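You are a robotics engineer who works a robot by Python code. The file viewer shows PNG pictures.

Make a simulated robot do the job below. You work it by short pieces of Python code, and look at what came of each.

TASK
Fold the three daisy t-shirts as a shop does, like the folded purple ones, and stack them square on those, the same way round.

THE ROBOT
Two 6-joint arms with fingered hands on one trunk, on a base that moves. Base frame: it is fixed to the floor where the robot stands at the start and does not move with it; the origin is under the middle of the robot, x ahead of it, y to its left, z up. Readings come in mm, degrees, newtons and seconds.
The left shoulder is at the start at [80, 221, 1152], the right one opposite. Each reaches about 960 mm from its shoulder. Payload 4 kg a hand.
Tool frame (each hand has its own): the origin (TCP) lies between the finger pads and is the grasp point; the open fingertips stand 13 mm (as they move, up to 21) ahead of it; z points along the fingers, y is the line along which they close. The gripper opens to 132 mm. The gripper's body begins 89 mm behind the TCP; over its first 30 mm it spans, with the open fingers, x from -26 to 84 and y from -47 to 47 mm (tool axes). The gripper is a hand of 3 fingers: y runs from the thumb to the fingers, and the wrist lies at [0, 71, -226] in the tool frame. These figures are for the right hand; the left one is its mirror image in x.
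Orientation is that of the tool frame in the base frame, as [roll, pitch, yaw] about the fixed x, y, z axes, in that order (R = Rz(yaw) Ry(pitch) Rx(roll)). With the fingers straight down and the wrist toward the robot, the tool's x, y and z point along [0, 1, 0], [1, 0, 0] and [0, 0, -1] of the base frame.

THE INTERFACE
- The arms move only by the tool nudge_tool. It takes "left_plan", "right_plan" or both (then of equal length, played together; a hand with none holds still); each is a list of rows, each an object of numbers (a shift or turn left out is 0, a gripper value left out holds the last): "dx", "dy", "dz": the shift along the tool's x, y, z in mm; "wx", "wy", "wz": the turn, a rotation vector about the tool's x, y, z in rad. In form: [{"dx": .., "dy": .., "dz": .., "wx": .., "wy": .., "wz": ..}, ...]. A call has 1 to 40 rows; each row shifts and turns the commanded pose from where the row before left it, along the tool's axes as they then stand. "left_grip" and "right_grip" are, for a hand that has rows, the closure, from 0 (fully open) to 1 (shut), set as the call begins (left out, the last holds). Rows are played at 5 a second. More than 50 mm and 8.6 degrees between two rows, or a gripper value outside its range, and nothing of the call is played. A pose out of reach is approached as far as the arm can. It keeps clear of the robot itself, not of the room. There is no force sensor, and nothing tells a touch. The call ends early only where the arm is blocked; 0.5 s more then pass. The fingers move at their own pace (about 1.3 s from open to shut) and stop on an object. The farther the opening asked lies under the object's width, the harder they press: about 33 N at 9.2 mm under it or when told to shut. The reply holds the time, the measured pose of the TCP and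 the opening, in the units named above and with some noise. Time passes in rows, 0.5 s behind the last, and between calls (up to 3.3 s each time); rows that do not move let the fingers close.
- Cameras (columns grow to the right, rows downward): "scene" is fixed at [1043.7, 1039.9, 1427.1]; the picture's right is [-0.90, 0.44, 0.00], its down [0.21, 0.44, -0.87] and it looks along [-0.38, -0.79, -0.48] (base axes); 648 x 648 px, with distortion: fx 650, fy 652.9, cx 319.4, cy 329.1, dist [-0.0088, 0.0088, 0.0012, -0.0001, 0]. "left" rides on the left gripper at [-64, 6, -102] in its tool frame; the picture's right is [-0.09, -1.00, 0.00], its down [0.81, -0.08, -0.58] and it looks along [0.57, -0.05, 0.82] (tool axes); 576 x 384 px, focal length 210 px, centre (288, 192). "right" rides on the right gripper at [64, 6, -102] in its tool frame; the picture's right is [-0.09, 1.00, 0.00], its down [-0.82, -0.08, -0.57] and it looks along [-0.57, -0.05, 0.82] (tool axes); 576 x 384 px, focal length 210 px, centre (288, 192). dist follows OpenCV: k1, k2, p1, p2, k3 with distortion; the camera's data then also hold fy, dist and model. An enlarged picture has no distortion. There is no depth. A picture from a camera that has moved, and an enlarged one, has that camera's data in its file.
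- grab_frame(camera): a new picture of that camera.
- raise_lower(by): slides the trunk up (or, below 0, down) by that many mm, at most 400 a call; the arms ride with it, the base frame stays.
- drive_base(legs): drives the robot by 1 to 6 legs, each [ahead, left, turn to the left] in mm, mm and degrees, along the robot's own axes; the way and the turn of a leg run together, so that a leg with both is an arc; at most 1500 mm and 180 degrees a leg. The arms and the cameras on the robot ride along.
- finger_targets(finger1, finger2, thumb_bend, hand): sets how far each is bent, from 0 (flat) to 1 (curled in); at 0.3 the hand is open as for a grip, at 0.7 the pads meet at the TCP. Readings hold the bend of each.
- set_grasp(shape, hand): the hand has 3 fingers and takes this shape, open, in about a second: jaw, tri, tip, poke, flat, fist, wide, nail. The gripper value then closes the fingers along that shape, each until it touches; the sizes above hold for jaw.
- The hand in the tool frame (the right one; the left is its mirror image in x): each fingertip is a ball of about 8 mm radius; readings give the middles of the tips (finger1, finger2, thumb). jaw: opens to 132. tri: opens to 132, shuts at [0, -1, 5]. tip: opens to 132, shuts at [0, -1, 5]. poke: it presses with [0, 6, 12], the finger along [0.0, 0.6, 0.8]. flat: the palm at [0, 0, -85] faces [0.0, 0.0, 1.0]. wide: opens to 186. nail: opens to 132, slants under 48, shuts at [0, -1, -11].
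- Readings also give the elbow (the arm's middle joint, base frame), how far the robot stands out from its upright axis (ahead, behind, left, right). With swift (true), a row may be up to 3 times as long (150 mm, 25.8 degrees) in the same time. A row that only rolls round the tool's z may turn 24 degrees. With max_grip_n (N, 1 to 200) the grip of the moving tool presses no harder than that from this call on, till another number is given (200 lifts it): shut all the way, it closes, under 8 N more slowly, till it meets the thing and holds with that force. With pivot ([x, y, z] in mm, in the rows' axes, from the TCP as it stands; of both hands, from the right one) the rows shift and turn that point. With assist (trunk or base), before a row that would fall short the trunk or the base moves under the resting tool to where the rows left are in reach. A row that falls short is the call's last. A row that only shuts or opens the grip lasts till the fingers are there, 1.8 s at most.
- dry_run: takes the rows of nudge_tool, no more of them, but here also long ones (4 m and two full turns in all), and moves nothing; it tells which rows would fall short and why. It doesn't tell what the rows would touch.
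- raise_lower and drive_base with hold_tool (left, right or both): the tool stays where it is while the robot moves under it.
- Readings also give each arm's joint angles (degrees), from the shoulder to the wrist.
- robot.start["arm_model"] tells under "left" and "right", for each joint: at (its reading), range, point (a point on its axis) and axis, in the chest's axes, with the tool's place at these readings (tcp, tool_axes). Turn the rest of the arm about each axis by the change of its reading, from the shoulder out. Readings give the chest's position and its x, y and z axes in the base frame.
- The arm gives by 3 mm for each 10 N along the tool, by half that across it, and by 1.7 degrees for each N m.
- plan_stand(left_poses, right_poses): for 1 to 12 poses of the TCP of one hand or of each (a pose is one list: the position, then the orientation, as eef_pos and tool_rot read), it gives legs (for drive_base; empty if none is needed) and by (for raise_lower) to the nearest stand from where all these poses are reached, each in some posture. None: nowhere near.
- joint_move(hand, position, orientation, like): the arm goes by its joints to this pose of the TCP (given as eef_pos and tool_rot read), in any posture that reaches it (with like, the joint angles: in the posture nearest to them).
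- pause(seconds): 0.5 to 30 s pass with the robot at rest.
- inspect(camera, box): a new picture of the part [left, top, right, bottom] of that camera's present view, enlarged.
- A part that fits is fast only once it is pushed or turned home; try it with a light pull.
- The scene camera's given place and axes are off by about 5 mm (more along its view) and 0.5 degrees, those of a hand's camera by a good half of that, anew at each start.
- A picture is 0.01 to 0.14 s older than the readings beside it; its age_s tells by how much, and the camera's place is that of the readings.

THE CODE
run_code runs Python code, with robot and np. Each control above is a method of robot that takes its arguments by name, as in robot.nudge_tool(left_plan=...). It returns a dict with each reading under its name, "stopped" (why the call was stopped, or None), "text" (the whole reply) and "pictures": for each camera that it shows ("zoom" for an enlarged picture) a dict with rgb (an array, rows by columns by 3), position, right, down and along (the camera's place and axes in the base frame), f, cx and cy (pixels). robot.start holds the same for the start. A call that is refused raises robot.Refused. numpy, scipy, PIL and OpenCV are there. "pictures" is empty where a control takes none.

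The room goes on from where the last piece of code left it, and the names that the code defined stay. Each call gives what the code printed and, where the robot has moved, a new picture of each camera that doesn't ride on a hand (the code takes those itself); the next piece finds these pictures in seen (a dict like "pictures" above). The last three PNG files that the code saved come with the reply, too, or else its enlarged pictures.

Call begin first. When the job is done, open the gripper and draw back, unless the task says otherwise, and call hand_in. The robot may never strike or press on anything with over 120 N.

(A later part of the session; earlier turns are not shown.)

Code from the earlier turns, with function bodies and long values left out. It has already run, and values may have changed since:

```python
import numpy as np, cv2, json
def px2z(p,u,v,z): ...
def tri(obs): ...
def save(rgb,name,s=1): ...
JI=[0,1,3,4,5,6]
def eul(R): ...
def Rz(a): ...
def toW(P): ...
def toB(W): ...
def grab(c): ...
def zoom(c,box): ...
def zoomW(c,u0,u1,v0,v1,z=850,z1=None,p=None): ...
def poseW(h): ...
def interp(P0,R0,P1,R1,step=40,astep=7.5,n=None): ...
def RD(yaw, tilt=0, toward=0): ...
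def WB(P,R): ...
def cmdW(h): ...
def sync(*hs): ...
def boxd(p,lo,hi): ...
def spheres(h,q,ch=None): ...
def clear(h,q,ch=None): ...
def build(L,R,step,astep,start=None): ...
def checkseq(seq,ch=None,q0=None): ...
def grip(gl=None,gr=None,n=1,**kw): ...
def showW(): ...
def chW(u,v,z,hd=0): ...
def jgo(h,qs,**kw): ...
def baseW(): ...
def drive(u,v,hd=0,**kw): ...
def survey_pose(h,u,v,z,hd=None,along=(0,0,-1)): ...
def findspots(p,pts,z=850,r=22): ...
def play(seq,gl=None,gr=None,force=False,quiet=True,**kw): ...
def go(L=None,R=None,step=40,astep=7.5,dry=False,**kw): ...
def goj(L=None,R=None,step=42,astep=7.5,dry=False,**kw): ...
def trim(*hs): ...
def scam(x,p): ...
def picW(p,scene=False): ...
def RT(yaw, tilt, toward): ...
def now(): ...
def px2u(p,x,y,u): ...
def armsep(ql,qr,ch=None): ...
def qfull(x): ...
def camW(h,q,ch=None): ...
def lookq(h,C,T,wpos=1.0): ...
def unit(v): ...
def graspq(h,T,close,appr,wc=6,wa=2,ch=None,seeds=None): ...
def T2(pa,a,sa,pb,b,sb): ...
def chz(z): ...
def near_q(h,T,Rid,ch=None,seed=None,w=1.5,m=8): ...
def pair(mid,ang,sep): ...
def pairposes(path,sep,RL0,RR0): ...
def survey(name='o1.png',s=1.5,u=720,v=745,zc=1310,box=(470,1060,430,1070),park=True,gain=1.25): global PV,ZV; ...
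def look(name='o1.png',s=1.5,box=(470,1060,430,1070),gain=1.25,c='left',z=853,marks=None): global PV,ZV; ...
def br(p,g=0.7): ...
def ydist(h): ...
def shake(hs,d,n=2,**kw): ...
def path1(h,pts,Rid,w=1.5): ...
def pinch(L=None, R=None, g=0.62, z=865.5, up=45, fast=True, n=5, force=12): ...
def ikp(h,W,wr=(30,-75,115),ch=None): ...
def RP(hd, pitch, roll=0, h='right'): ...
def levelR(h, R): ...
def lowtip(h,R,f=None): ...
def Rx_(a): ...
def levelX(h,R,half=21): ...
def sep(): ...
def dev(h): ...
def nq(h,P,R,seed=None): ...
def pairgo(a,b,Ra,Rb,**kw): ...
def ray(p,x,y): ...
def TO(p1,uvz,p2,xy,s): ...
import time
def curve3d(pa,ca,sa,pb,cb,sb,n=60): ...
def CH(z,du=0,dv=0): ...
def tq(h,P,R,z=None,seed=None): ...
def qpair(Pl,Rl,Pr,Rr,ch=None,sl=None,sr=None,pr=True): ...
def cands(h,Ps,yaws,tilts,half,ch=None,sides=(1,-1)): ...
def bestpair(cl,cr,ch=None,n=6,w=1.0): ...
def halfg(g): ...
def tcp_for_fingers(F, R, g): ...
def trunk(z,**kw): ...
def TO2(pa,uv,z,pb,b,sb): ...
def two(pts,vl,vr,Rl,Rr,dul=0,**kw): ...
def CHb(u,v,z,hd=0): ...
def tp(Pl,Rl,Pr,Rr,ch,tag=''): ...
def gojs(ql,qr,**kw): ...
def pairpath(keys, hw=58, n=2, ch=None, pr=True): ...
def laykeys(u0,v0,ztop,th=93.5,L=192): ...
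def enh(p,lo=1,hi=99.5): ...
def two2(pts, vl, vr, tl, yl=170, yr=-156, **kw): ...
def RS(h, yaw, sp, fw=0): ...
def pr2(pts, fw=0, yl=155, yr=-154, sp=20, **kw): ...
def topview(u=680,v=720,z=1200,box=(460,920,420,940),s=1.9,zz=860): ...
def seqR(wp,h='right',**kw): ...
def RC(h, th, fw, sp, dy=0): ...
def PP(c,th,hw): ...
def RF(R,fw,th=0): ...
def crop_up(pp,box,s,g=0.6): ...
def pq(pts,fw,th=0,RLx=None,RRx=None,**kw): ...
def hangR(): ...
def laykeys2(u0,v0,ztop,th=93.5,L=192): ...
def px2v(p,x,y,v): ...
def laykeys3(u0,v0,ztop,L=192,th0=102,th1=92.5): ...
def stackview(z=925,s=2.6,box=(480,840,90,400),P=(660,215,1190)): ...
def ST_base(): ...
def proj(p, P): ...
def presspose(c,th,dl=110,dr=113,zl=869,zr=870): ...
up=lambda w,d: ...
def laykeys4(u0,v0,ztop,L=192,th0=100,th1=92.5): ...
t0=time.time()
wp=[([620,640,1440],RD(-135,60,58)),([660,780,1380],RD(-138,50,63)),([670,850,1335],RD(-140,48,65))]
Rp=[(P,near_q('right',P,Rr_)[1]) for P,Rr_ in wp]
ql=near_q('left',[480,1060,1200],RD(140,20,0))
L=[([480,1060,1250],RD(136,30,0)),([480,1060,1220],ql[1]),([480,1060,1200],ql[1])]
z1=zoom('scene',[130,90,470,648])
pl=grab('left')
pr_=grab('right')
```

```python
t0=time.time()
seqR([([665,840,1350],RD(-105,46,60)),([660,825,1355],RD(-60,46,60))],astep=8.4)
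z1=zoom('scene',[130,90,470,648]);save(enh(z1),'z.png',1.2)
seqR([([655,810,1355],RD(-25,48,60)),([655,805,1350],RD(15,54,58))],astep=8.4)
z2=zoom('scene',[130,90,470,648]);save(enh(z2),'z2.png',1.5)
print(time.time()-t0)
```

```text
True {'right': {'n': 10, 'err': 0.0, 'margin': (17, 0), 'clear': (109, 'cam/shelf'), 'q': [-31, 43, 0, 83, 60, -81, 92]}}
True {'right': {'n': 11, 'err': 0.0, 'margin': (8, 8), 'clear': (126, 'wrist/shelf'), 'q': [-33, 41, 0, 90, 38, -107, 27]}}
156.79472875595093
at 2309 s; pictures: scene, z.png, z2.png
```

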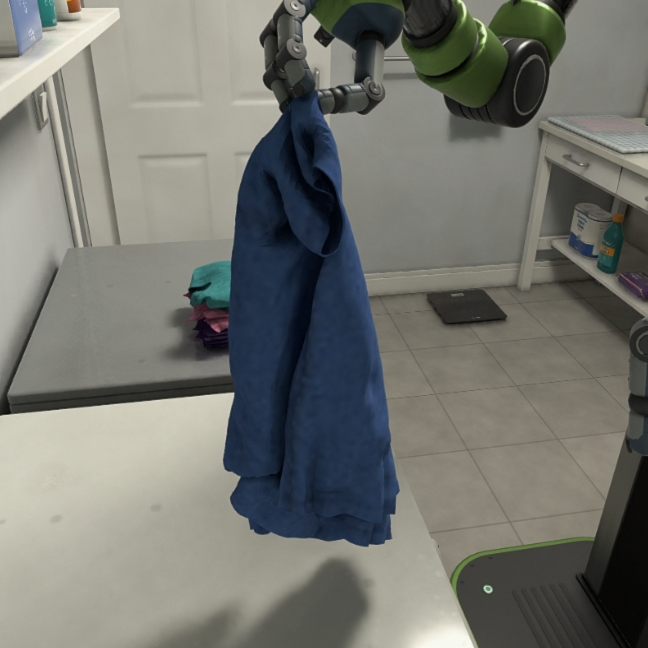

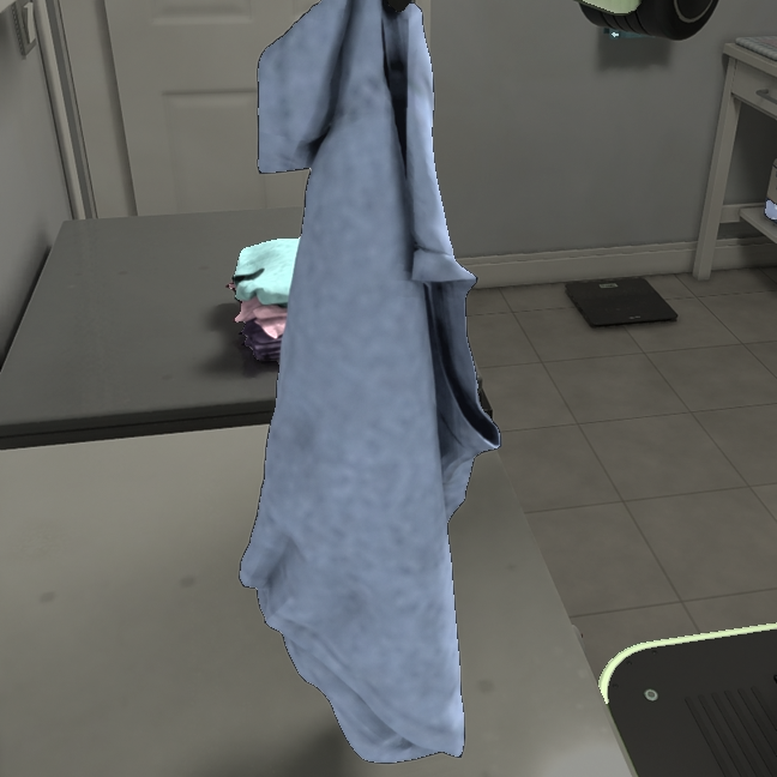

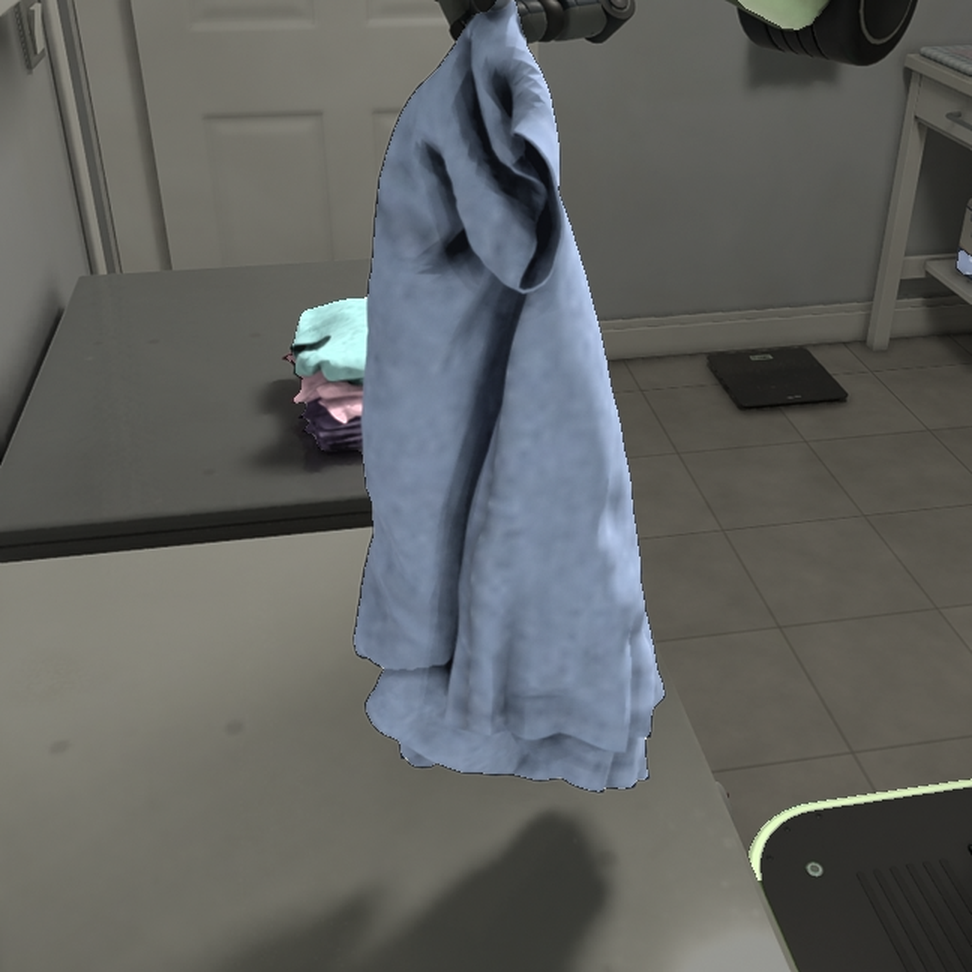

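```python
za=zoom('scene',[215,200,385,370]);save(enh(za),'z.png',1.3)
zb=zoom('scene',[215,370,405,560]);save(enh(zb),'z2.png',1.3)
```

```text
at 2314 s; pictures: z.png, z2.png
```

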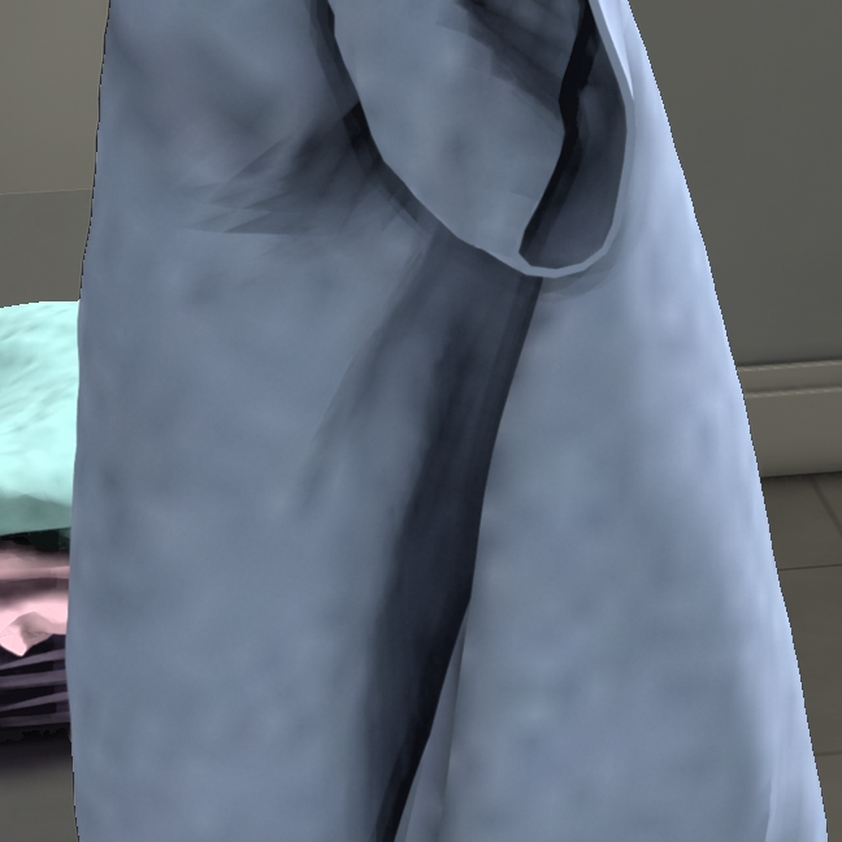

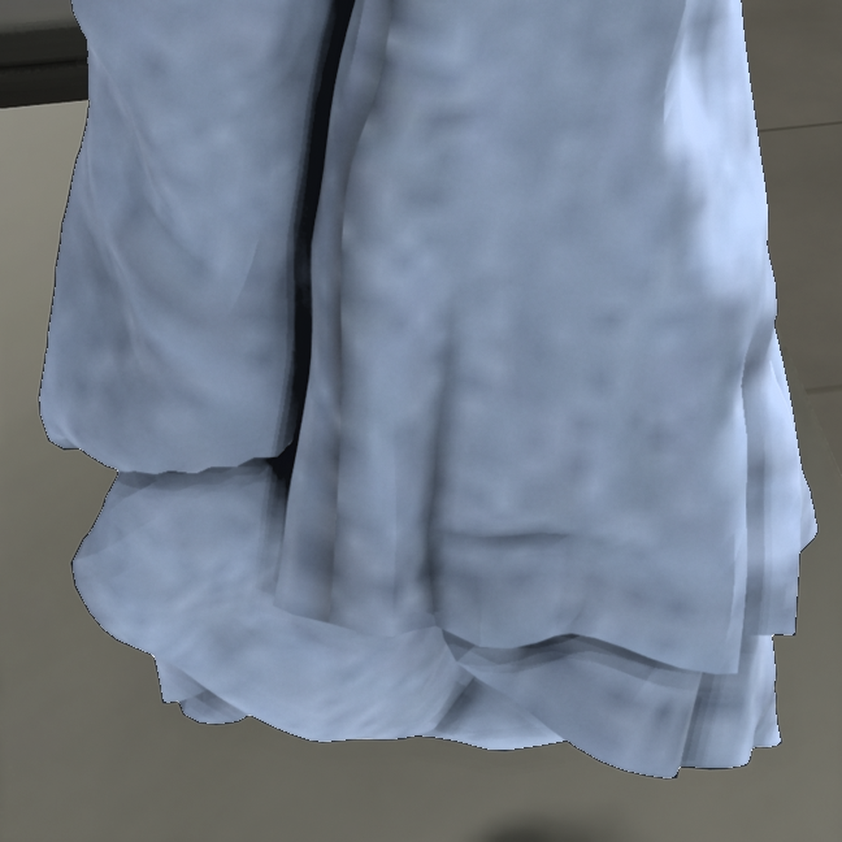

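```python
t0=time.time()
ok=seqR([([672,830,1285],RD(15,52,54)),([690,745,1175],RD(15,46,50)),([695,635,1065],RD(15,41,50)),([695,545,990],RD(15,38,50)),([695,500,945],RD(15,38,50))],step=48)
print(ok,ydist('right'))
z1=zoom('scene',[170,420,400,648]);save(enh(z1),'z.png',1.5)
ql=near_q('left',[650,920,1050],RD(150,20,0))
go(L=([650,920,1050],ql[1]),gl=0.3,step=49)
zl=zoomW('left',580,800,740,930,z=865);save(enh(zl),'z2.png',2)
print(time.time()-t0)
```

```text
True {'right': {'n': 15, 'err': 0.0, 'margin': (8, 0), 'clear': (98, 'thumb/tops'), 'q': [-8, 29, 0, 51, 18, -93, -14]}}
True [11.6 10.8]
318.88016843795776
at 2328 s; pictures: scene, z.png, z2.png
```

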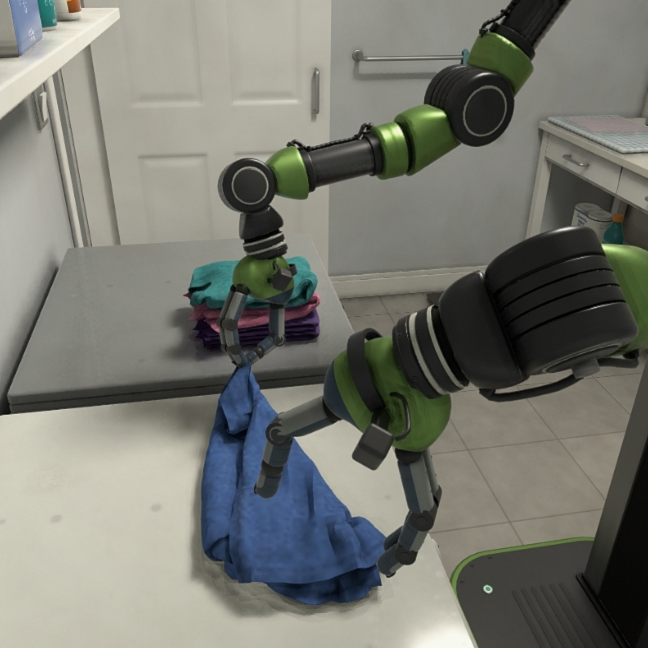

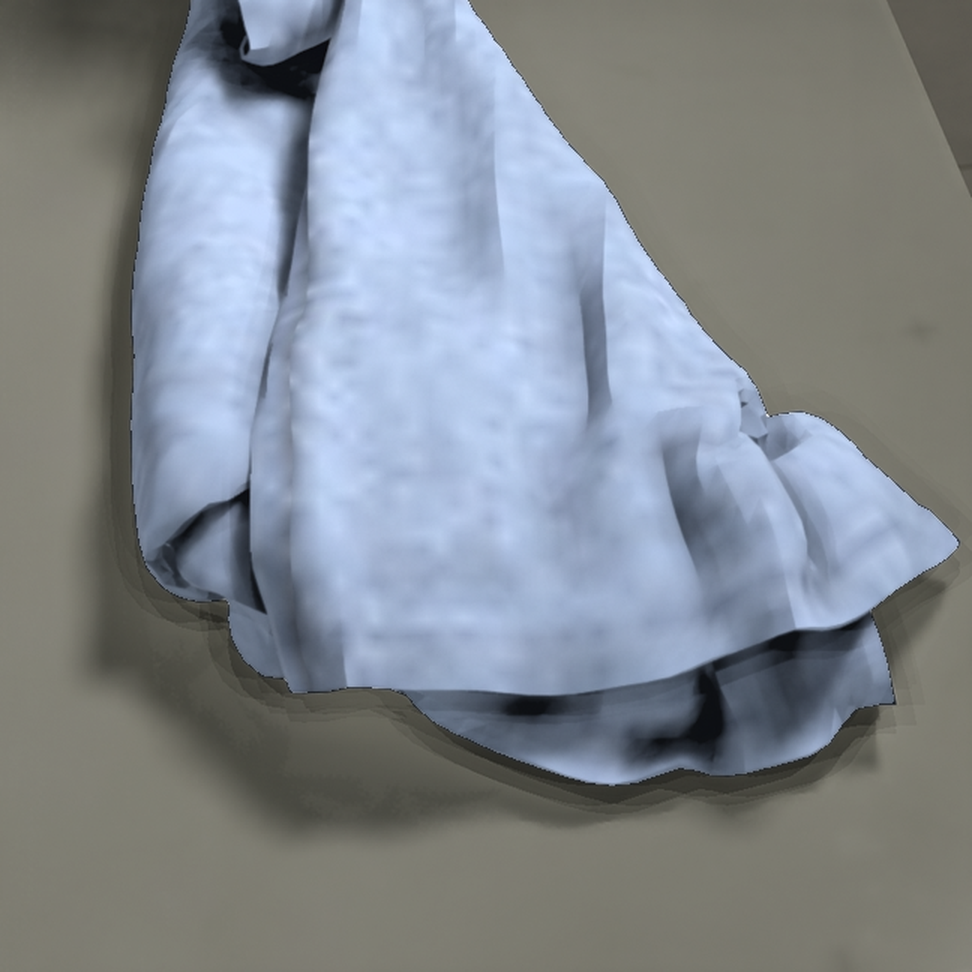

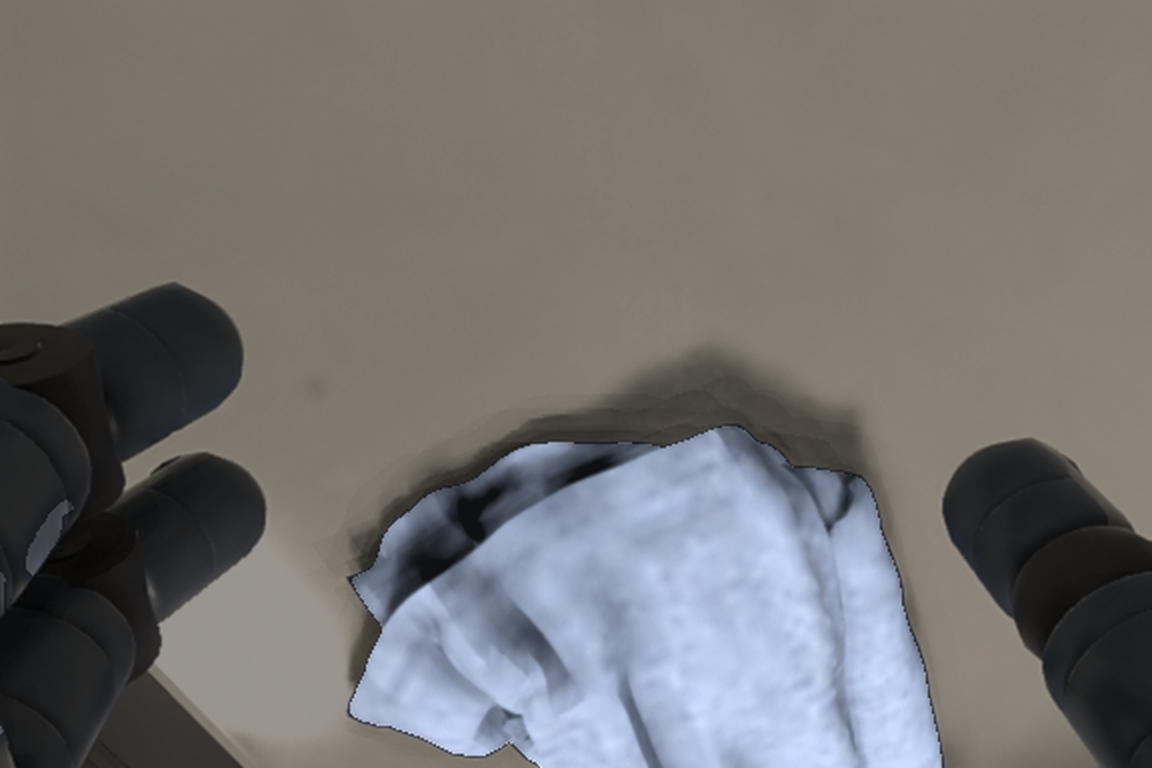

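```python
t0=time.time()
E,res=tri([(z1,303/1.5,690/1.5),(zl,737/2,428/2)]);print(E,res)
# seam point ~25 mm in from the hem: scene ray and left ray
S,res2=tri([(z1,296/1.5,590/1.5),(zl,778/2,485/2)]);print(S,res2)
Sl=px2z(zl,772/2,478/2,S[2]);print(Sl)
if 860<S[2]<935 and abs(Sl[0]-715)<40:
    zt=float(np.clip(S[2]-3,868,925))
    P=np.array([Sl[0]-2,E[1]-26 if abs(Sl[1]-(E[1]-26))>12 else Sl[1],zt]);print('pinch',P)
    go(L=([P[0],P[1],zt+45],RD(172)),step=49,astep=8.4,gl=0.72)
    go(L=(P,RD(172)),step=25)
    grip(gl=1.0,n=3,max_grip_n=22);print(ydist('left'))
    go(L=([P[0],P[1],zt+50],RD(172)),step=28);print(ydist('left'))
    z2=zoom('scene',[150,440,350,640]);save(enh(z2),'z.png',1.3)
print(time.time()-t0)
```

```text
[717.5 825.5 874. ] [3.9, 3.9]
[717.2 809.6 892.8] [4.9, 4.9]
[719.5 808.3 892.8]
pinch [717.5 808.3 889.8]
[2.  2.8]
[7.1 8.1]
257.73471570014954
at 2342 s; pictures: scene, z.png
```

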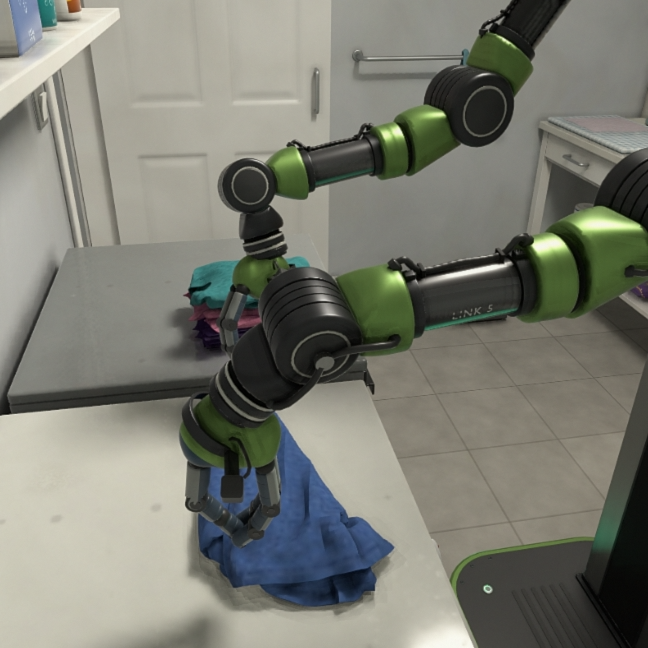

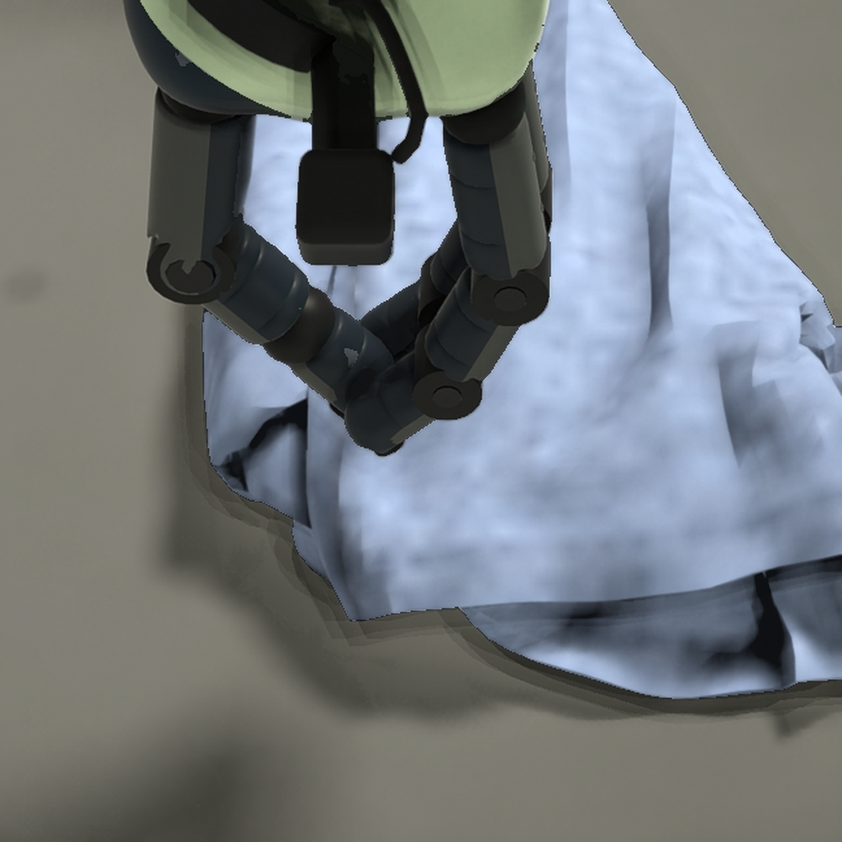

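```python
t0=time.time()
P=np.array([718,806,869.])
go(L=[([718,806,935],RD(172)),([718,806,930],RD(172)),([718,806,925],RD(172)),([718,806,897],RD(172)),(P,RD(172))],step=30,gl=0.68)
grip(gl=1.0,n=3,max_grip_n=22);print(ydist('left'))
go(L=([P[0],P[1],935],RD(172)),step=33);print(ydist('left'))
z2=zoom('scene',[150,440,350,640]);save(enh(z2),'z.png',1.3)
print(time.time()-t0)
```

```text
[17.9 22.2]
[13.1 12.8]
197.11621189117432
at 2352 s; pictures: scene, z.png
```

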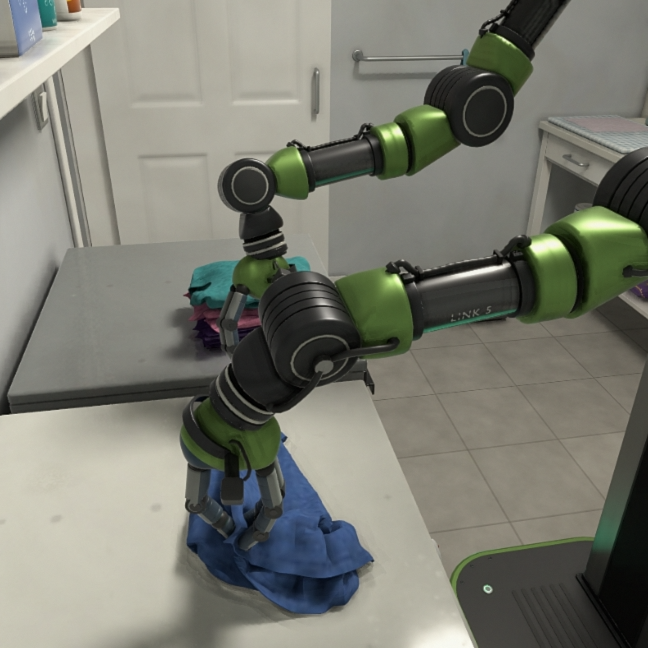

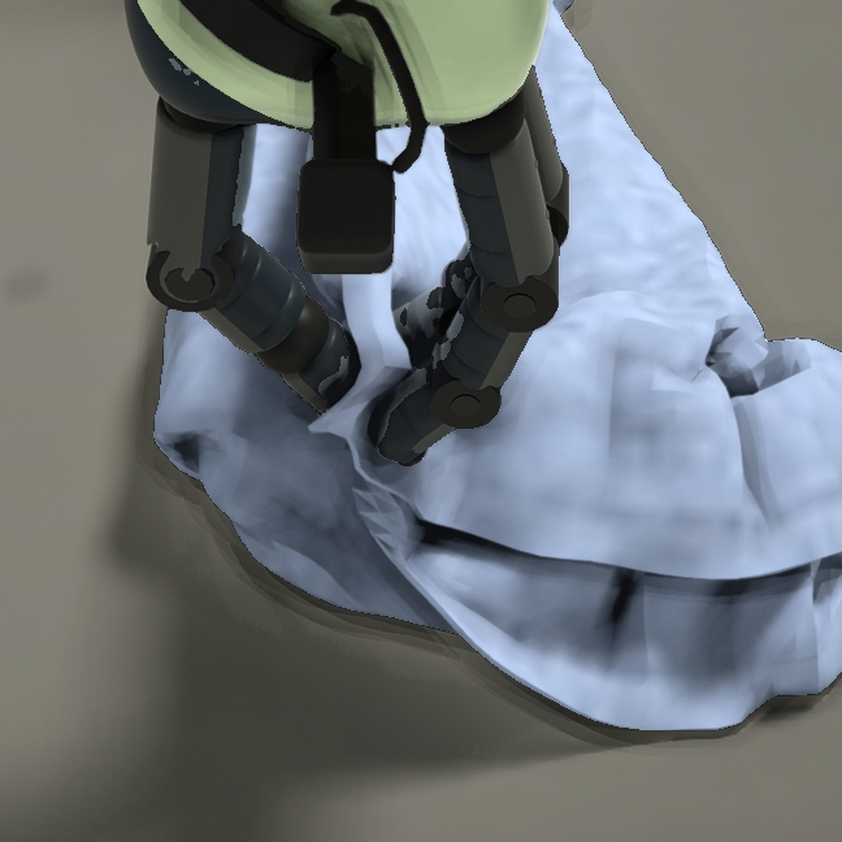

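```python
t0=time.time()
K=[ # R pos, R yaw, tilt, L pos, L tilt
((690,505,1050),5,42,(700,818,1030),5),
((650,512,1190),-10,48,(655,832,1165),14),
((590,515,1305),-25,55,(595,842,1280),24),
((545,515,1310),-30,58,(548,842,1284),28),
((548,515,1270),-30,56,(552,842,1243),28),
((600,515,1205),-25,52,(602,842,1178),24),
((670,515,1135),-20,48,(670,842,1108),22),
((740,515,1065),-20,46,(738,842,1040),20),
((795,515,1010),-20,46,(790,842,985),20),
((835,515,968),-20,48,(828,842,945),20)]
Ls=[];Rs=[];ql=None;qr=None;bad=False
for Pr,y,t,Pl,tl_ in K:
    qr,B,e2,a2=near_q('right',Pr,RD(y,t,35),None,qr);ql,A,e1,a1=near_q('left',Pl,RD(170,tl_,0),None,ql)
    print(Pr,np.round(qr[JI]),round(e2),round(a2),clear('right',qr),'|',np.round(ql[JI]),round(e1),round(a1),clear('left',ql),armsep(ql,qr))
    Ls.append((Pl,A));Rs.append((Pr,B))
ok=go(L=Ls,R=Rs,dry=True)
if ok:
    go(L=Ls[:4],R=Rs[:4],step=49,astep=8.4)
    print(ydist('left'),ydist('right'))
    z1=zoom('scene',[240,60,600,600]);save(enh(z1),'z.png',1.3)
    pl=grab('left');save(br(pl,0.6),'l.png',2)
print(time.time()-t0)
```

```text
(690, 505, 1050) [ -10.   20.   82.   20. -104.    4.] 0 1 (146, 'wrist/shelf') | [  7.  18.  85.  14. -59. 159.] 0 1 (159, 'flange/shelf') (213, 'hand/cam')
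(650, 512, 1190) [  -9.   12.  112.   36. -107.   26.] 0 9 (181, 'fing/shelf') | [ 10.  12. 113.  16. -73. 161.] 0 1 (151, 'thumb/shelf') (230, 'hand/cam')
(590, 515, 1305) [  -6.    9.  132.   51. -107.   49.] 0 11 (227, 'tip/shelf') | [ 15.  10. 136.  20. -84. 163.] 0 1 (197, 'thumb/shelf') (255, 'hand/cam')
(545, 515, 1310) [  -6.    3.  139.   55. -107.   54.] 0 7 (271, 'tip/shelf') | [ 22.  10. 139.  34. -94. 164.] 0 12 (239, 'thumb/shelf') (272, 'hand/thumb')
(548, 515, 1270) [  -7.    2.  135.   52. -107.   51.] 0 5 (272, 'fing/shelf') | [ 21.  -0. 139.  30. -79. 157.] 0 5 (242, 'thumb/shelf') (262, 'hand/thumb')
(600, 515, 1205) [  -7.    6.  120.   46. -107.   40.] 0 4 (224, 'fing/shelf') | [ 15.  -0. 126.  22. -66. 156.] 0 1 (203, 'thumb/shelf') (246, 'hand/cam')
(670, 515, 1135) [  -7.   16.   98.   40. -106.   29.] 0 1 (171, 'wrist/shelf') | [ 12.   6. 107.  22. -55. 153.] 0 1 (172, 'hand/shelf') (238, 'hand/cam')
(740, 515, 1065) [ -7.  26.  72.  37. -96.  19.] 0 1 (111, 'wrist/shelf') | [ 10.  15.  84.  24. -44. 149.] 0 1 (157, 'hand/shelf') (235, 'hand/cam')
(795, 515, 1010) [ -6.  40.  40.  37. -81.   8.] 0 1 (99, 'wrist/shelf') | [  9.  25.  61.  31. -31. 140.] 0 1 (151, 'fing/tops') (234, 'hand/cam')
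(835, 515, 968) [-10.  46.  18.  37. -50.   2.] 0 17 (103, 'thumb/tops') | [  9.  39.  31.  51. -17. 118.] 0 0 (112, 'fing/tops') (213, 'hand/cam')
True {'left': {'n': 29, 'err': 0.0, 'margin': (8, 12), 'clear': (112, 'fing/tops'), 'q': [9, 39, 0, 31, 51, -17, 118]}, 'right': {'n': 29, 'err': 0.0, 'margin': (7, 7), 'clear': (99, 'wrist/shelf'), 'q': [-10, 46, 0, 18, 37, -50, 2]}}
[13.1 12.8] [11.6 10.8]
194.77311420440674
at 2361 s; pictures: scene, z.png, l.png
```

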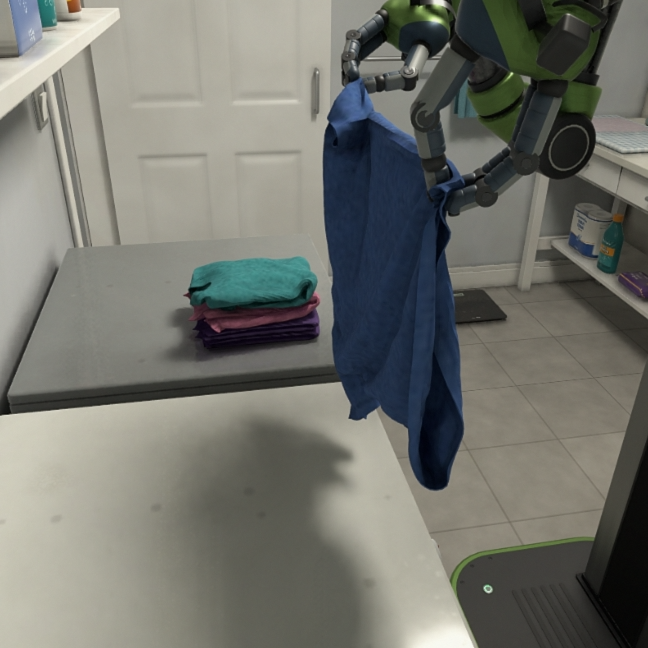

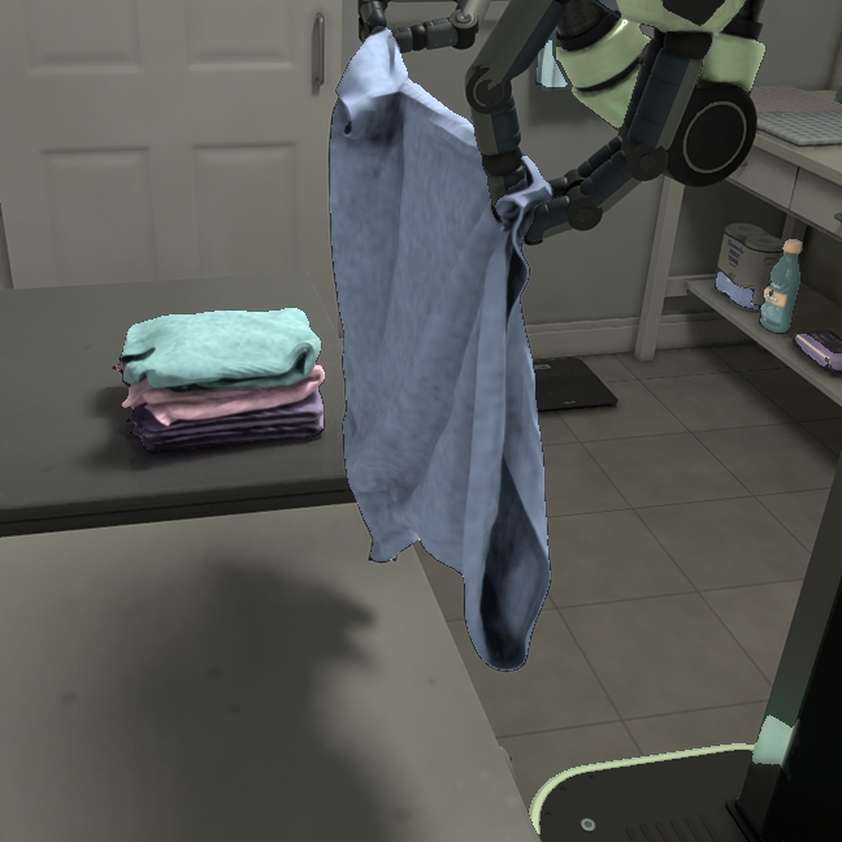

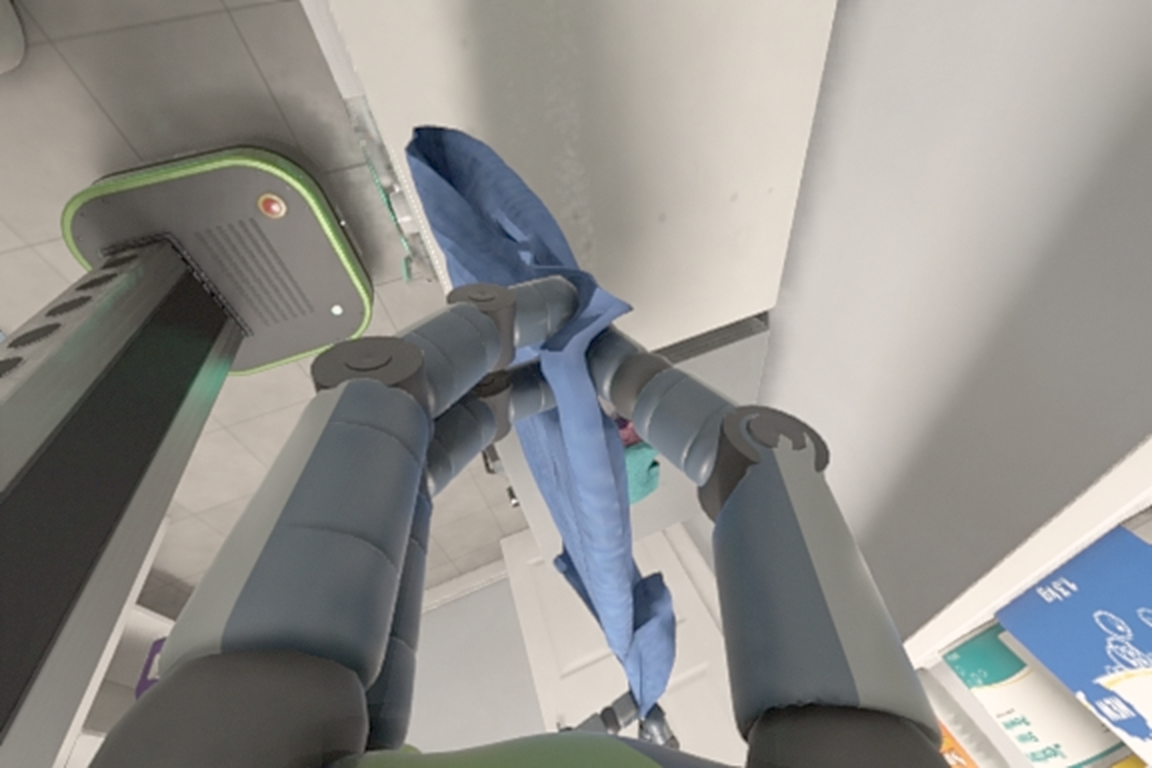

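```python
t0=time.time()
L2=[(np.array(P,float)+[0,0,-dz],A) for (P,A),dz in zip(Ls[4:],(18,26,30,30,28,25))]
R2=Rs[4:]
if go(L=L2,R=R2,dry=True):
    go(L=L2,R=R2,step=49,astep=8.4)
    grip(gl=0.65,gr=0.65,n=2)
    go(L=([800,850,1010],L2[-1][1]),R=([800,500,1050],Rs[7][1]),step=49,astep=8.4) if go(L=([800,850,1010],L2[-1][1]),R=([800,500,1050],Rs[7][1]),dry=True) else print('no retreat')
    ql=near_q('left',[690,720,1200],RD(100,35,0)); qr=near_q('right',[600,400,1130],RD(-125,18,20))
    gojs(ql[0],qr[0],gl=0.0,gr=0.72)
    look('o1.png',1.9,(470,930,420,940),z=857)
print(time.time()-t0)
```

```text
False {'left': {'n': 16, 'err': 17.5, 'margin': (6, 15), 'clear': (92, 'fing/tops'), 'q': [9, 48, 0, 8, 103, -11, 65]}, 'right': {'n': 16, 'err': 5.1, 'margin': (8, 0), 'clear': (99, 'wrist/shelf'), 'q': [-10, 49, 0, 11, 39, -47, 0]}}
0.18204116821289062
at 2361 s; pictures: none, as the robot has not moved
```

```python
t0=time.time()
L2=L2[:4]+[(np.array([778,842,968.]),near_q('left',[778,842,968],RD(170,14,0))[1]),(np.array([805,842,938.]),near_q('left',[805,842,938],RD(170,12,0))[1])]
R2=Rs[4:9]+[(np.array([818,515,985.]),near_q('right',[818,515,985],RD(-30,48,30))[1])]
if go(L=L2,R=R2,dry=True):
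    go(L=L2,R=R2,step=49,astep=8.4)
    grip(gl=0.65,gr=0.65,n=2)
    ql=near_q('left',[790,850,1030],RD(165,14,0)); qr=near_q('right',[790,490,1060],RD(-30,46,30))
    gojs(ql[0],qr[0])
    ql=near_q('left',[690,720,1200],RD(100,35,0)); qr=near_q('right',[600,400,1130],RD(-125,18,20))
    gojs(ql[0],qr[0],gl=0.0,gr=0.72)
    look('o1.png',1.9,(470,930,420,940),z=857)
print(time.time()-t0)
```

```text
True {'left': {'n': 15, 'err': 0.1, 'margin': (9, 0), 'clear': (112, 'fing/tops'), 'q': [9, 40, 0, 30, 36, -24, 133]}, 'right': {'n': 15, 'err': 0.1, 'margin': (8, 0), 'clear': (99, 'wrist/shelf'), 'q': [-7, 48, 0, 18, 44, -63, 5]}}
sep (235, 'hand/cam')
sep (214, 'thumb/thumb')
203.1011037826538
at 2378 s; pictures: scene, o1.png
```

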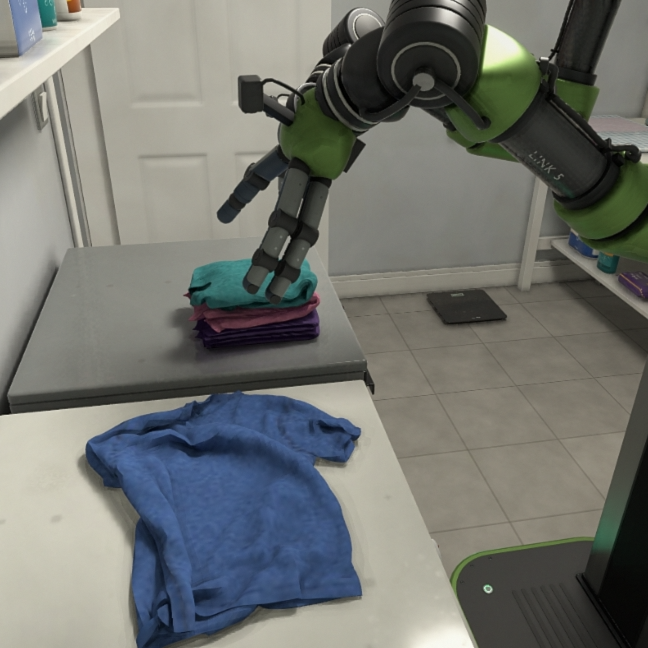

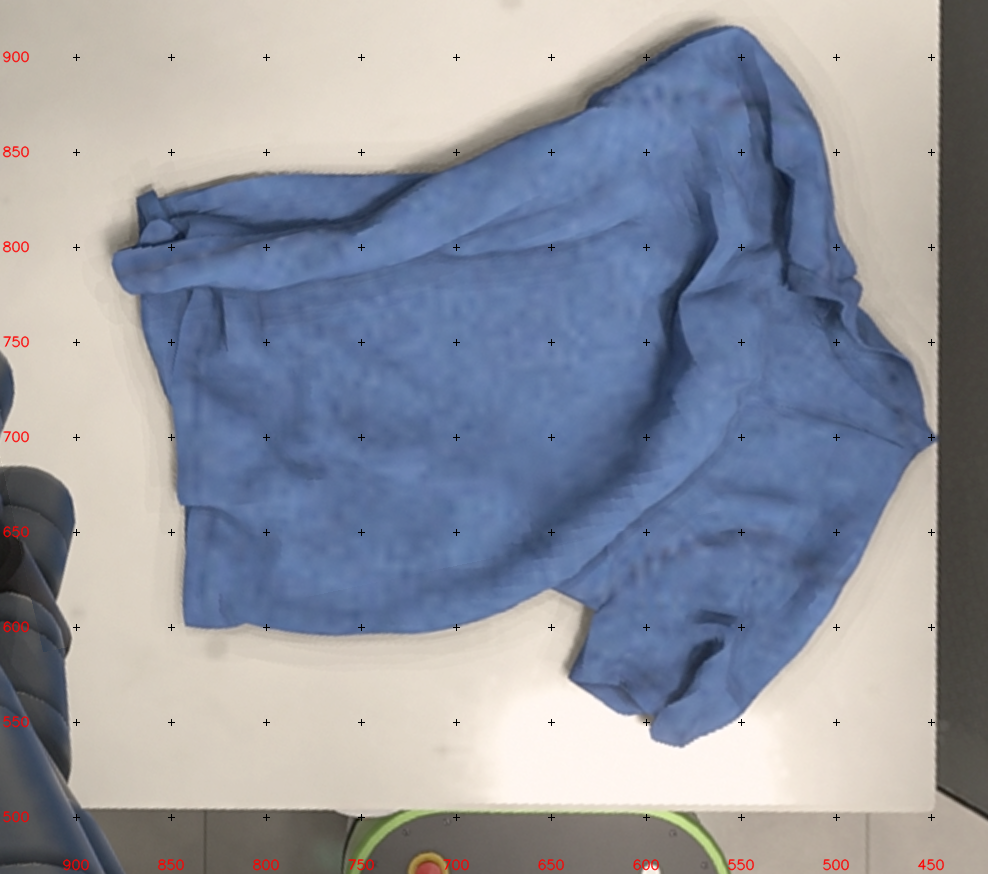

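```python
za=zoom('scene',[235,450,395,630]);save(enh(za),'z.png',1.4)
zl=zoomW('left',570,720,620,880,z=860);save(enh(zl),'z2.png',2)
zb=zoom('scene',[150,380,370,480]);save(enh(zb),'z3.png',1.4)
```

```text
at 2378 s; pictures: z.png, z2.png, z3.png
```

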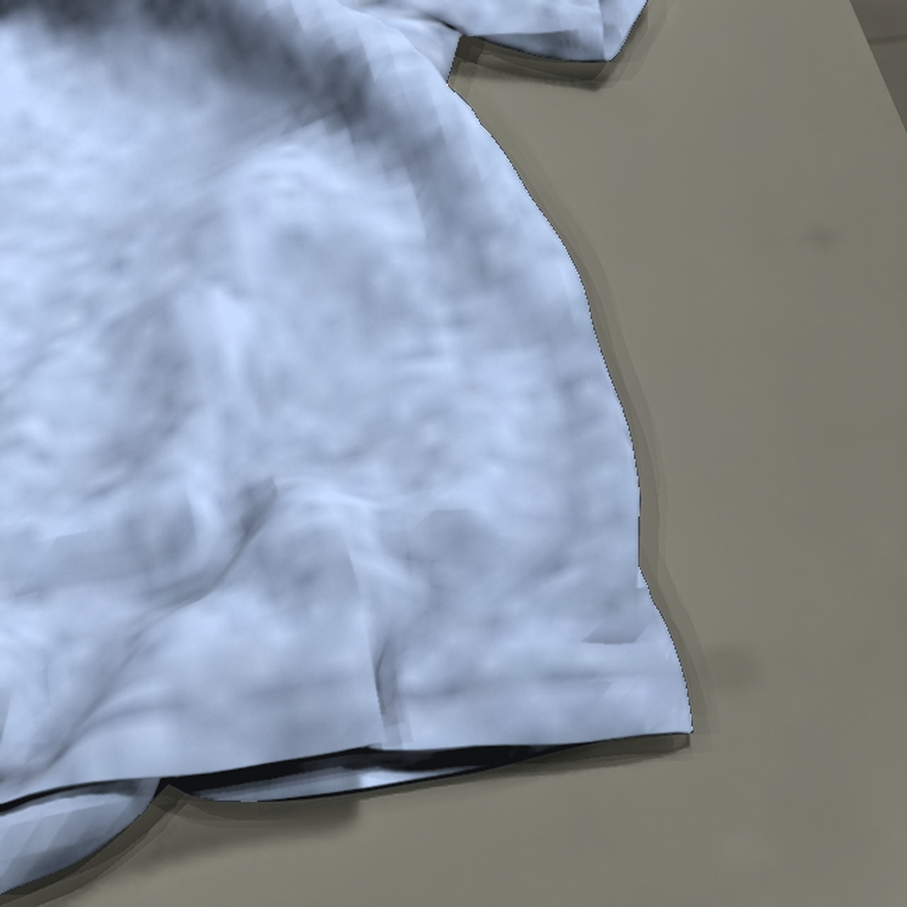

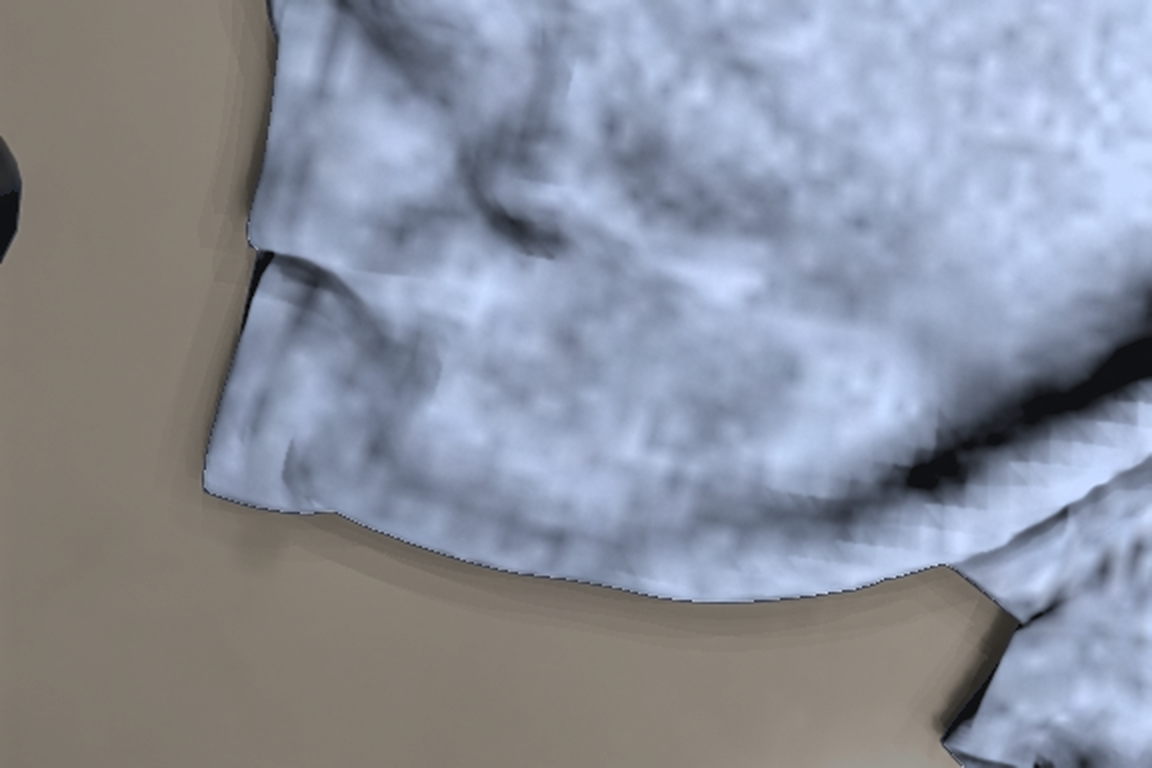

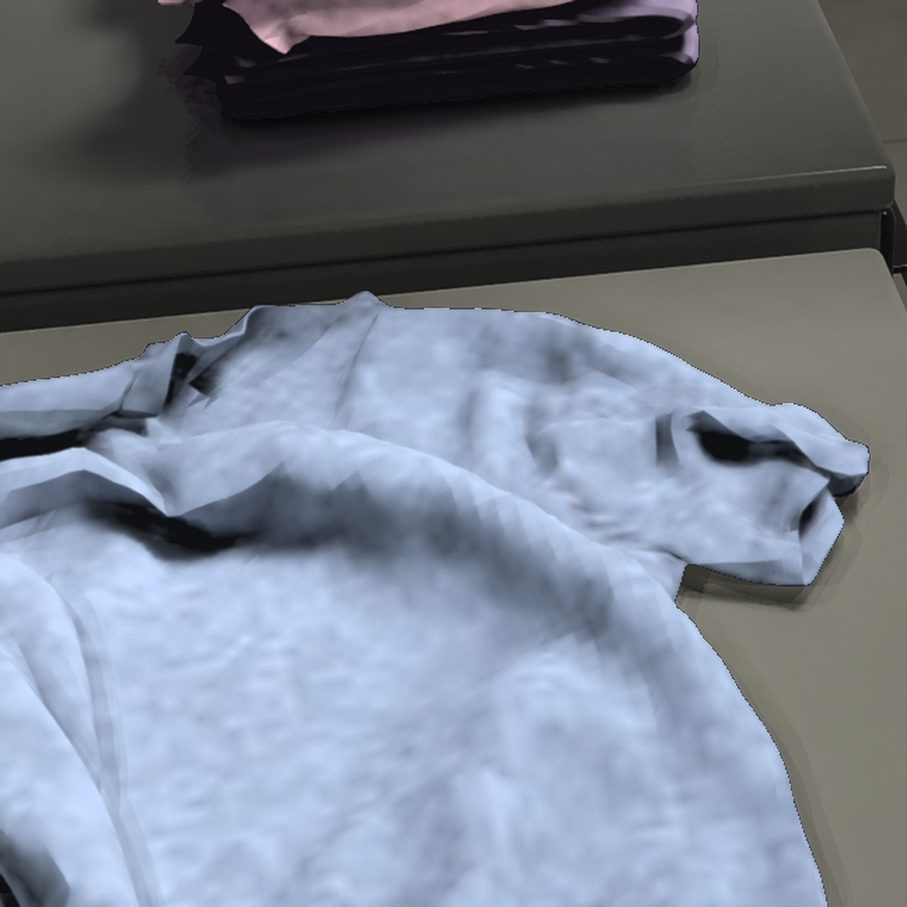

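```python
t0=time.time()
trunk(1495)
pinch(L=(678,816,RD(171),863),R=(677,501,RD(-151),863),g=0.71,up=50,force=22,n=4)
L=[([678,820,905],RD(171)),([682,838,1000],RD(171,5,0)),([665,858,1110],RD(171,12,0)),([615,864,1195],RD(170,20,0)),([560,864,1222],RD(170,24,0))]
R=[([677,501,905],RD(-151)),([682,508,1000],RD(-150,5,0)),([665,516,1110],RD(-149,12,0)),([615,516,1195],RD(-147,20,0)),([560,516,1222],RD(-146,24,0))]
go(L=L[:1],R=R[:1],step=25);print(ydist('left'),ydist('right'))
if min(max(ydist('left')),max(ydist('right')))>9.5 and go(L=L[1:],R=R[1:],dry=True): go(L=L[1:],R=R[1:],step=48)
print(ydist('left'),ydist('right'))
z1=zoom('scene',[240,140,600,560]);save(enh(z1),'z.png',1.3)
print(time.time()-t0)
```

```text
left [681.2 814.2 865.5] [23.8 23.3] 8.2
right [679.9 500.9 866.7] [24.5 25.3] 7.9
[13.9 13.7] [12.2 13.9]
True {'left': {'n': 11, 'err': 0.0, 'margin': (7, 10), 'clear': (120, 'fing/tops'), 'q': [21, 8, 0, 140, 25, -87, 161]}, 'right': {'n': 11, 'err': 0.0, 'margin': (5, 5), 'clear': (121, 'fing/tops'), 'q': [-27, 12, 0, 135, -2, -86, 166]}}
[13.9 14. ] [12.2 13.9]
134.24981093406677
at 2391 s; pictures: scene, z.png
```

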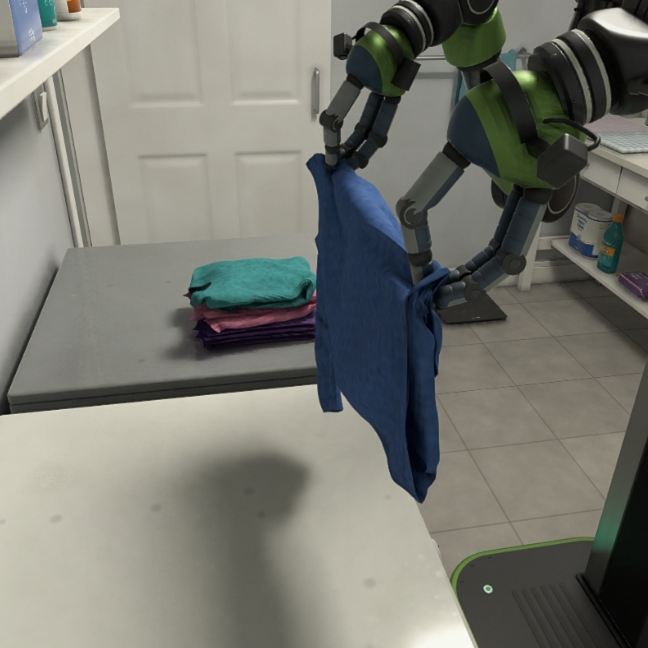

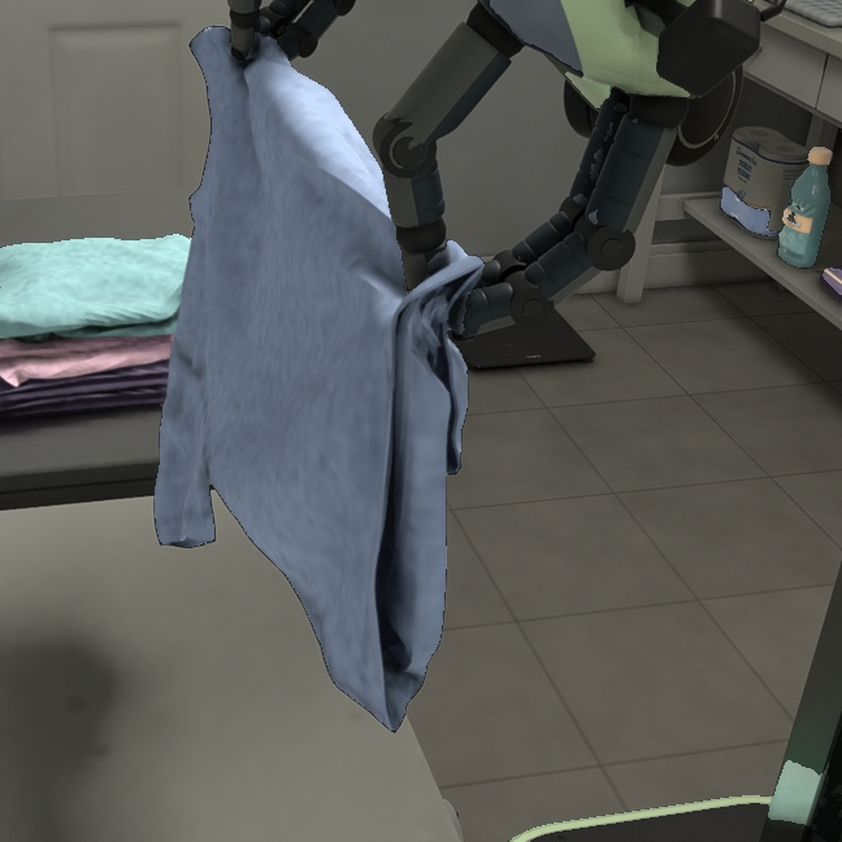

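```python
t0=time.time()
P=[(545,1200),(548,1172),(588,1124),(642,1070),(700,1027),(757,1018),(808,1018)]
pts=[(u,z,u,z) for u,z in P]; tl=list(np.linspace(24,12,7))
if two2(pts,865,515,tl,yl=170,yr=-146,dry=True): two2(pts,865,515,tl,yl=170,yr=-146,step=49)
print(ydist('left'),ydist('right'))
pl=grab('left');save(br(pl,0.6),'l.png',2)
pr_=grab('right');save(br(pr_,0.6),'r.png',2)
print(time.time()-t0)
```

```text
True {'left': {'n': 12, 'err': 0.0, 'margin': (6, 0), 'clear': (98, 'wrist/shelf'), 'q': [11, 34, 0, 66, 19, -51, 153]}, 'right': {'n': 12, 'err': 0.0, 'margin': (5, 0), 'clear': (88, 'wrist/shelf'), 'q': [-14, 38, 0, 59, 14, -48, 153]}}
[13.9 14. ] [12.2 13.9]
71.1260073184967
at 2397 s; pictures: scene, l.png, r.png
```

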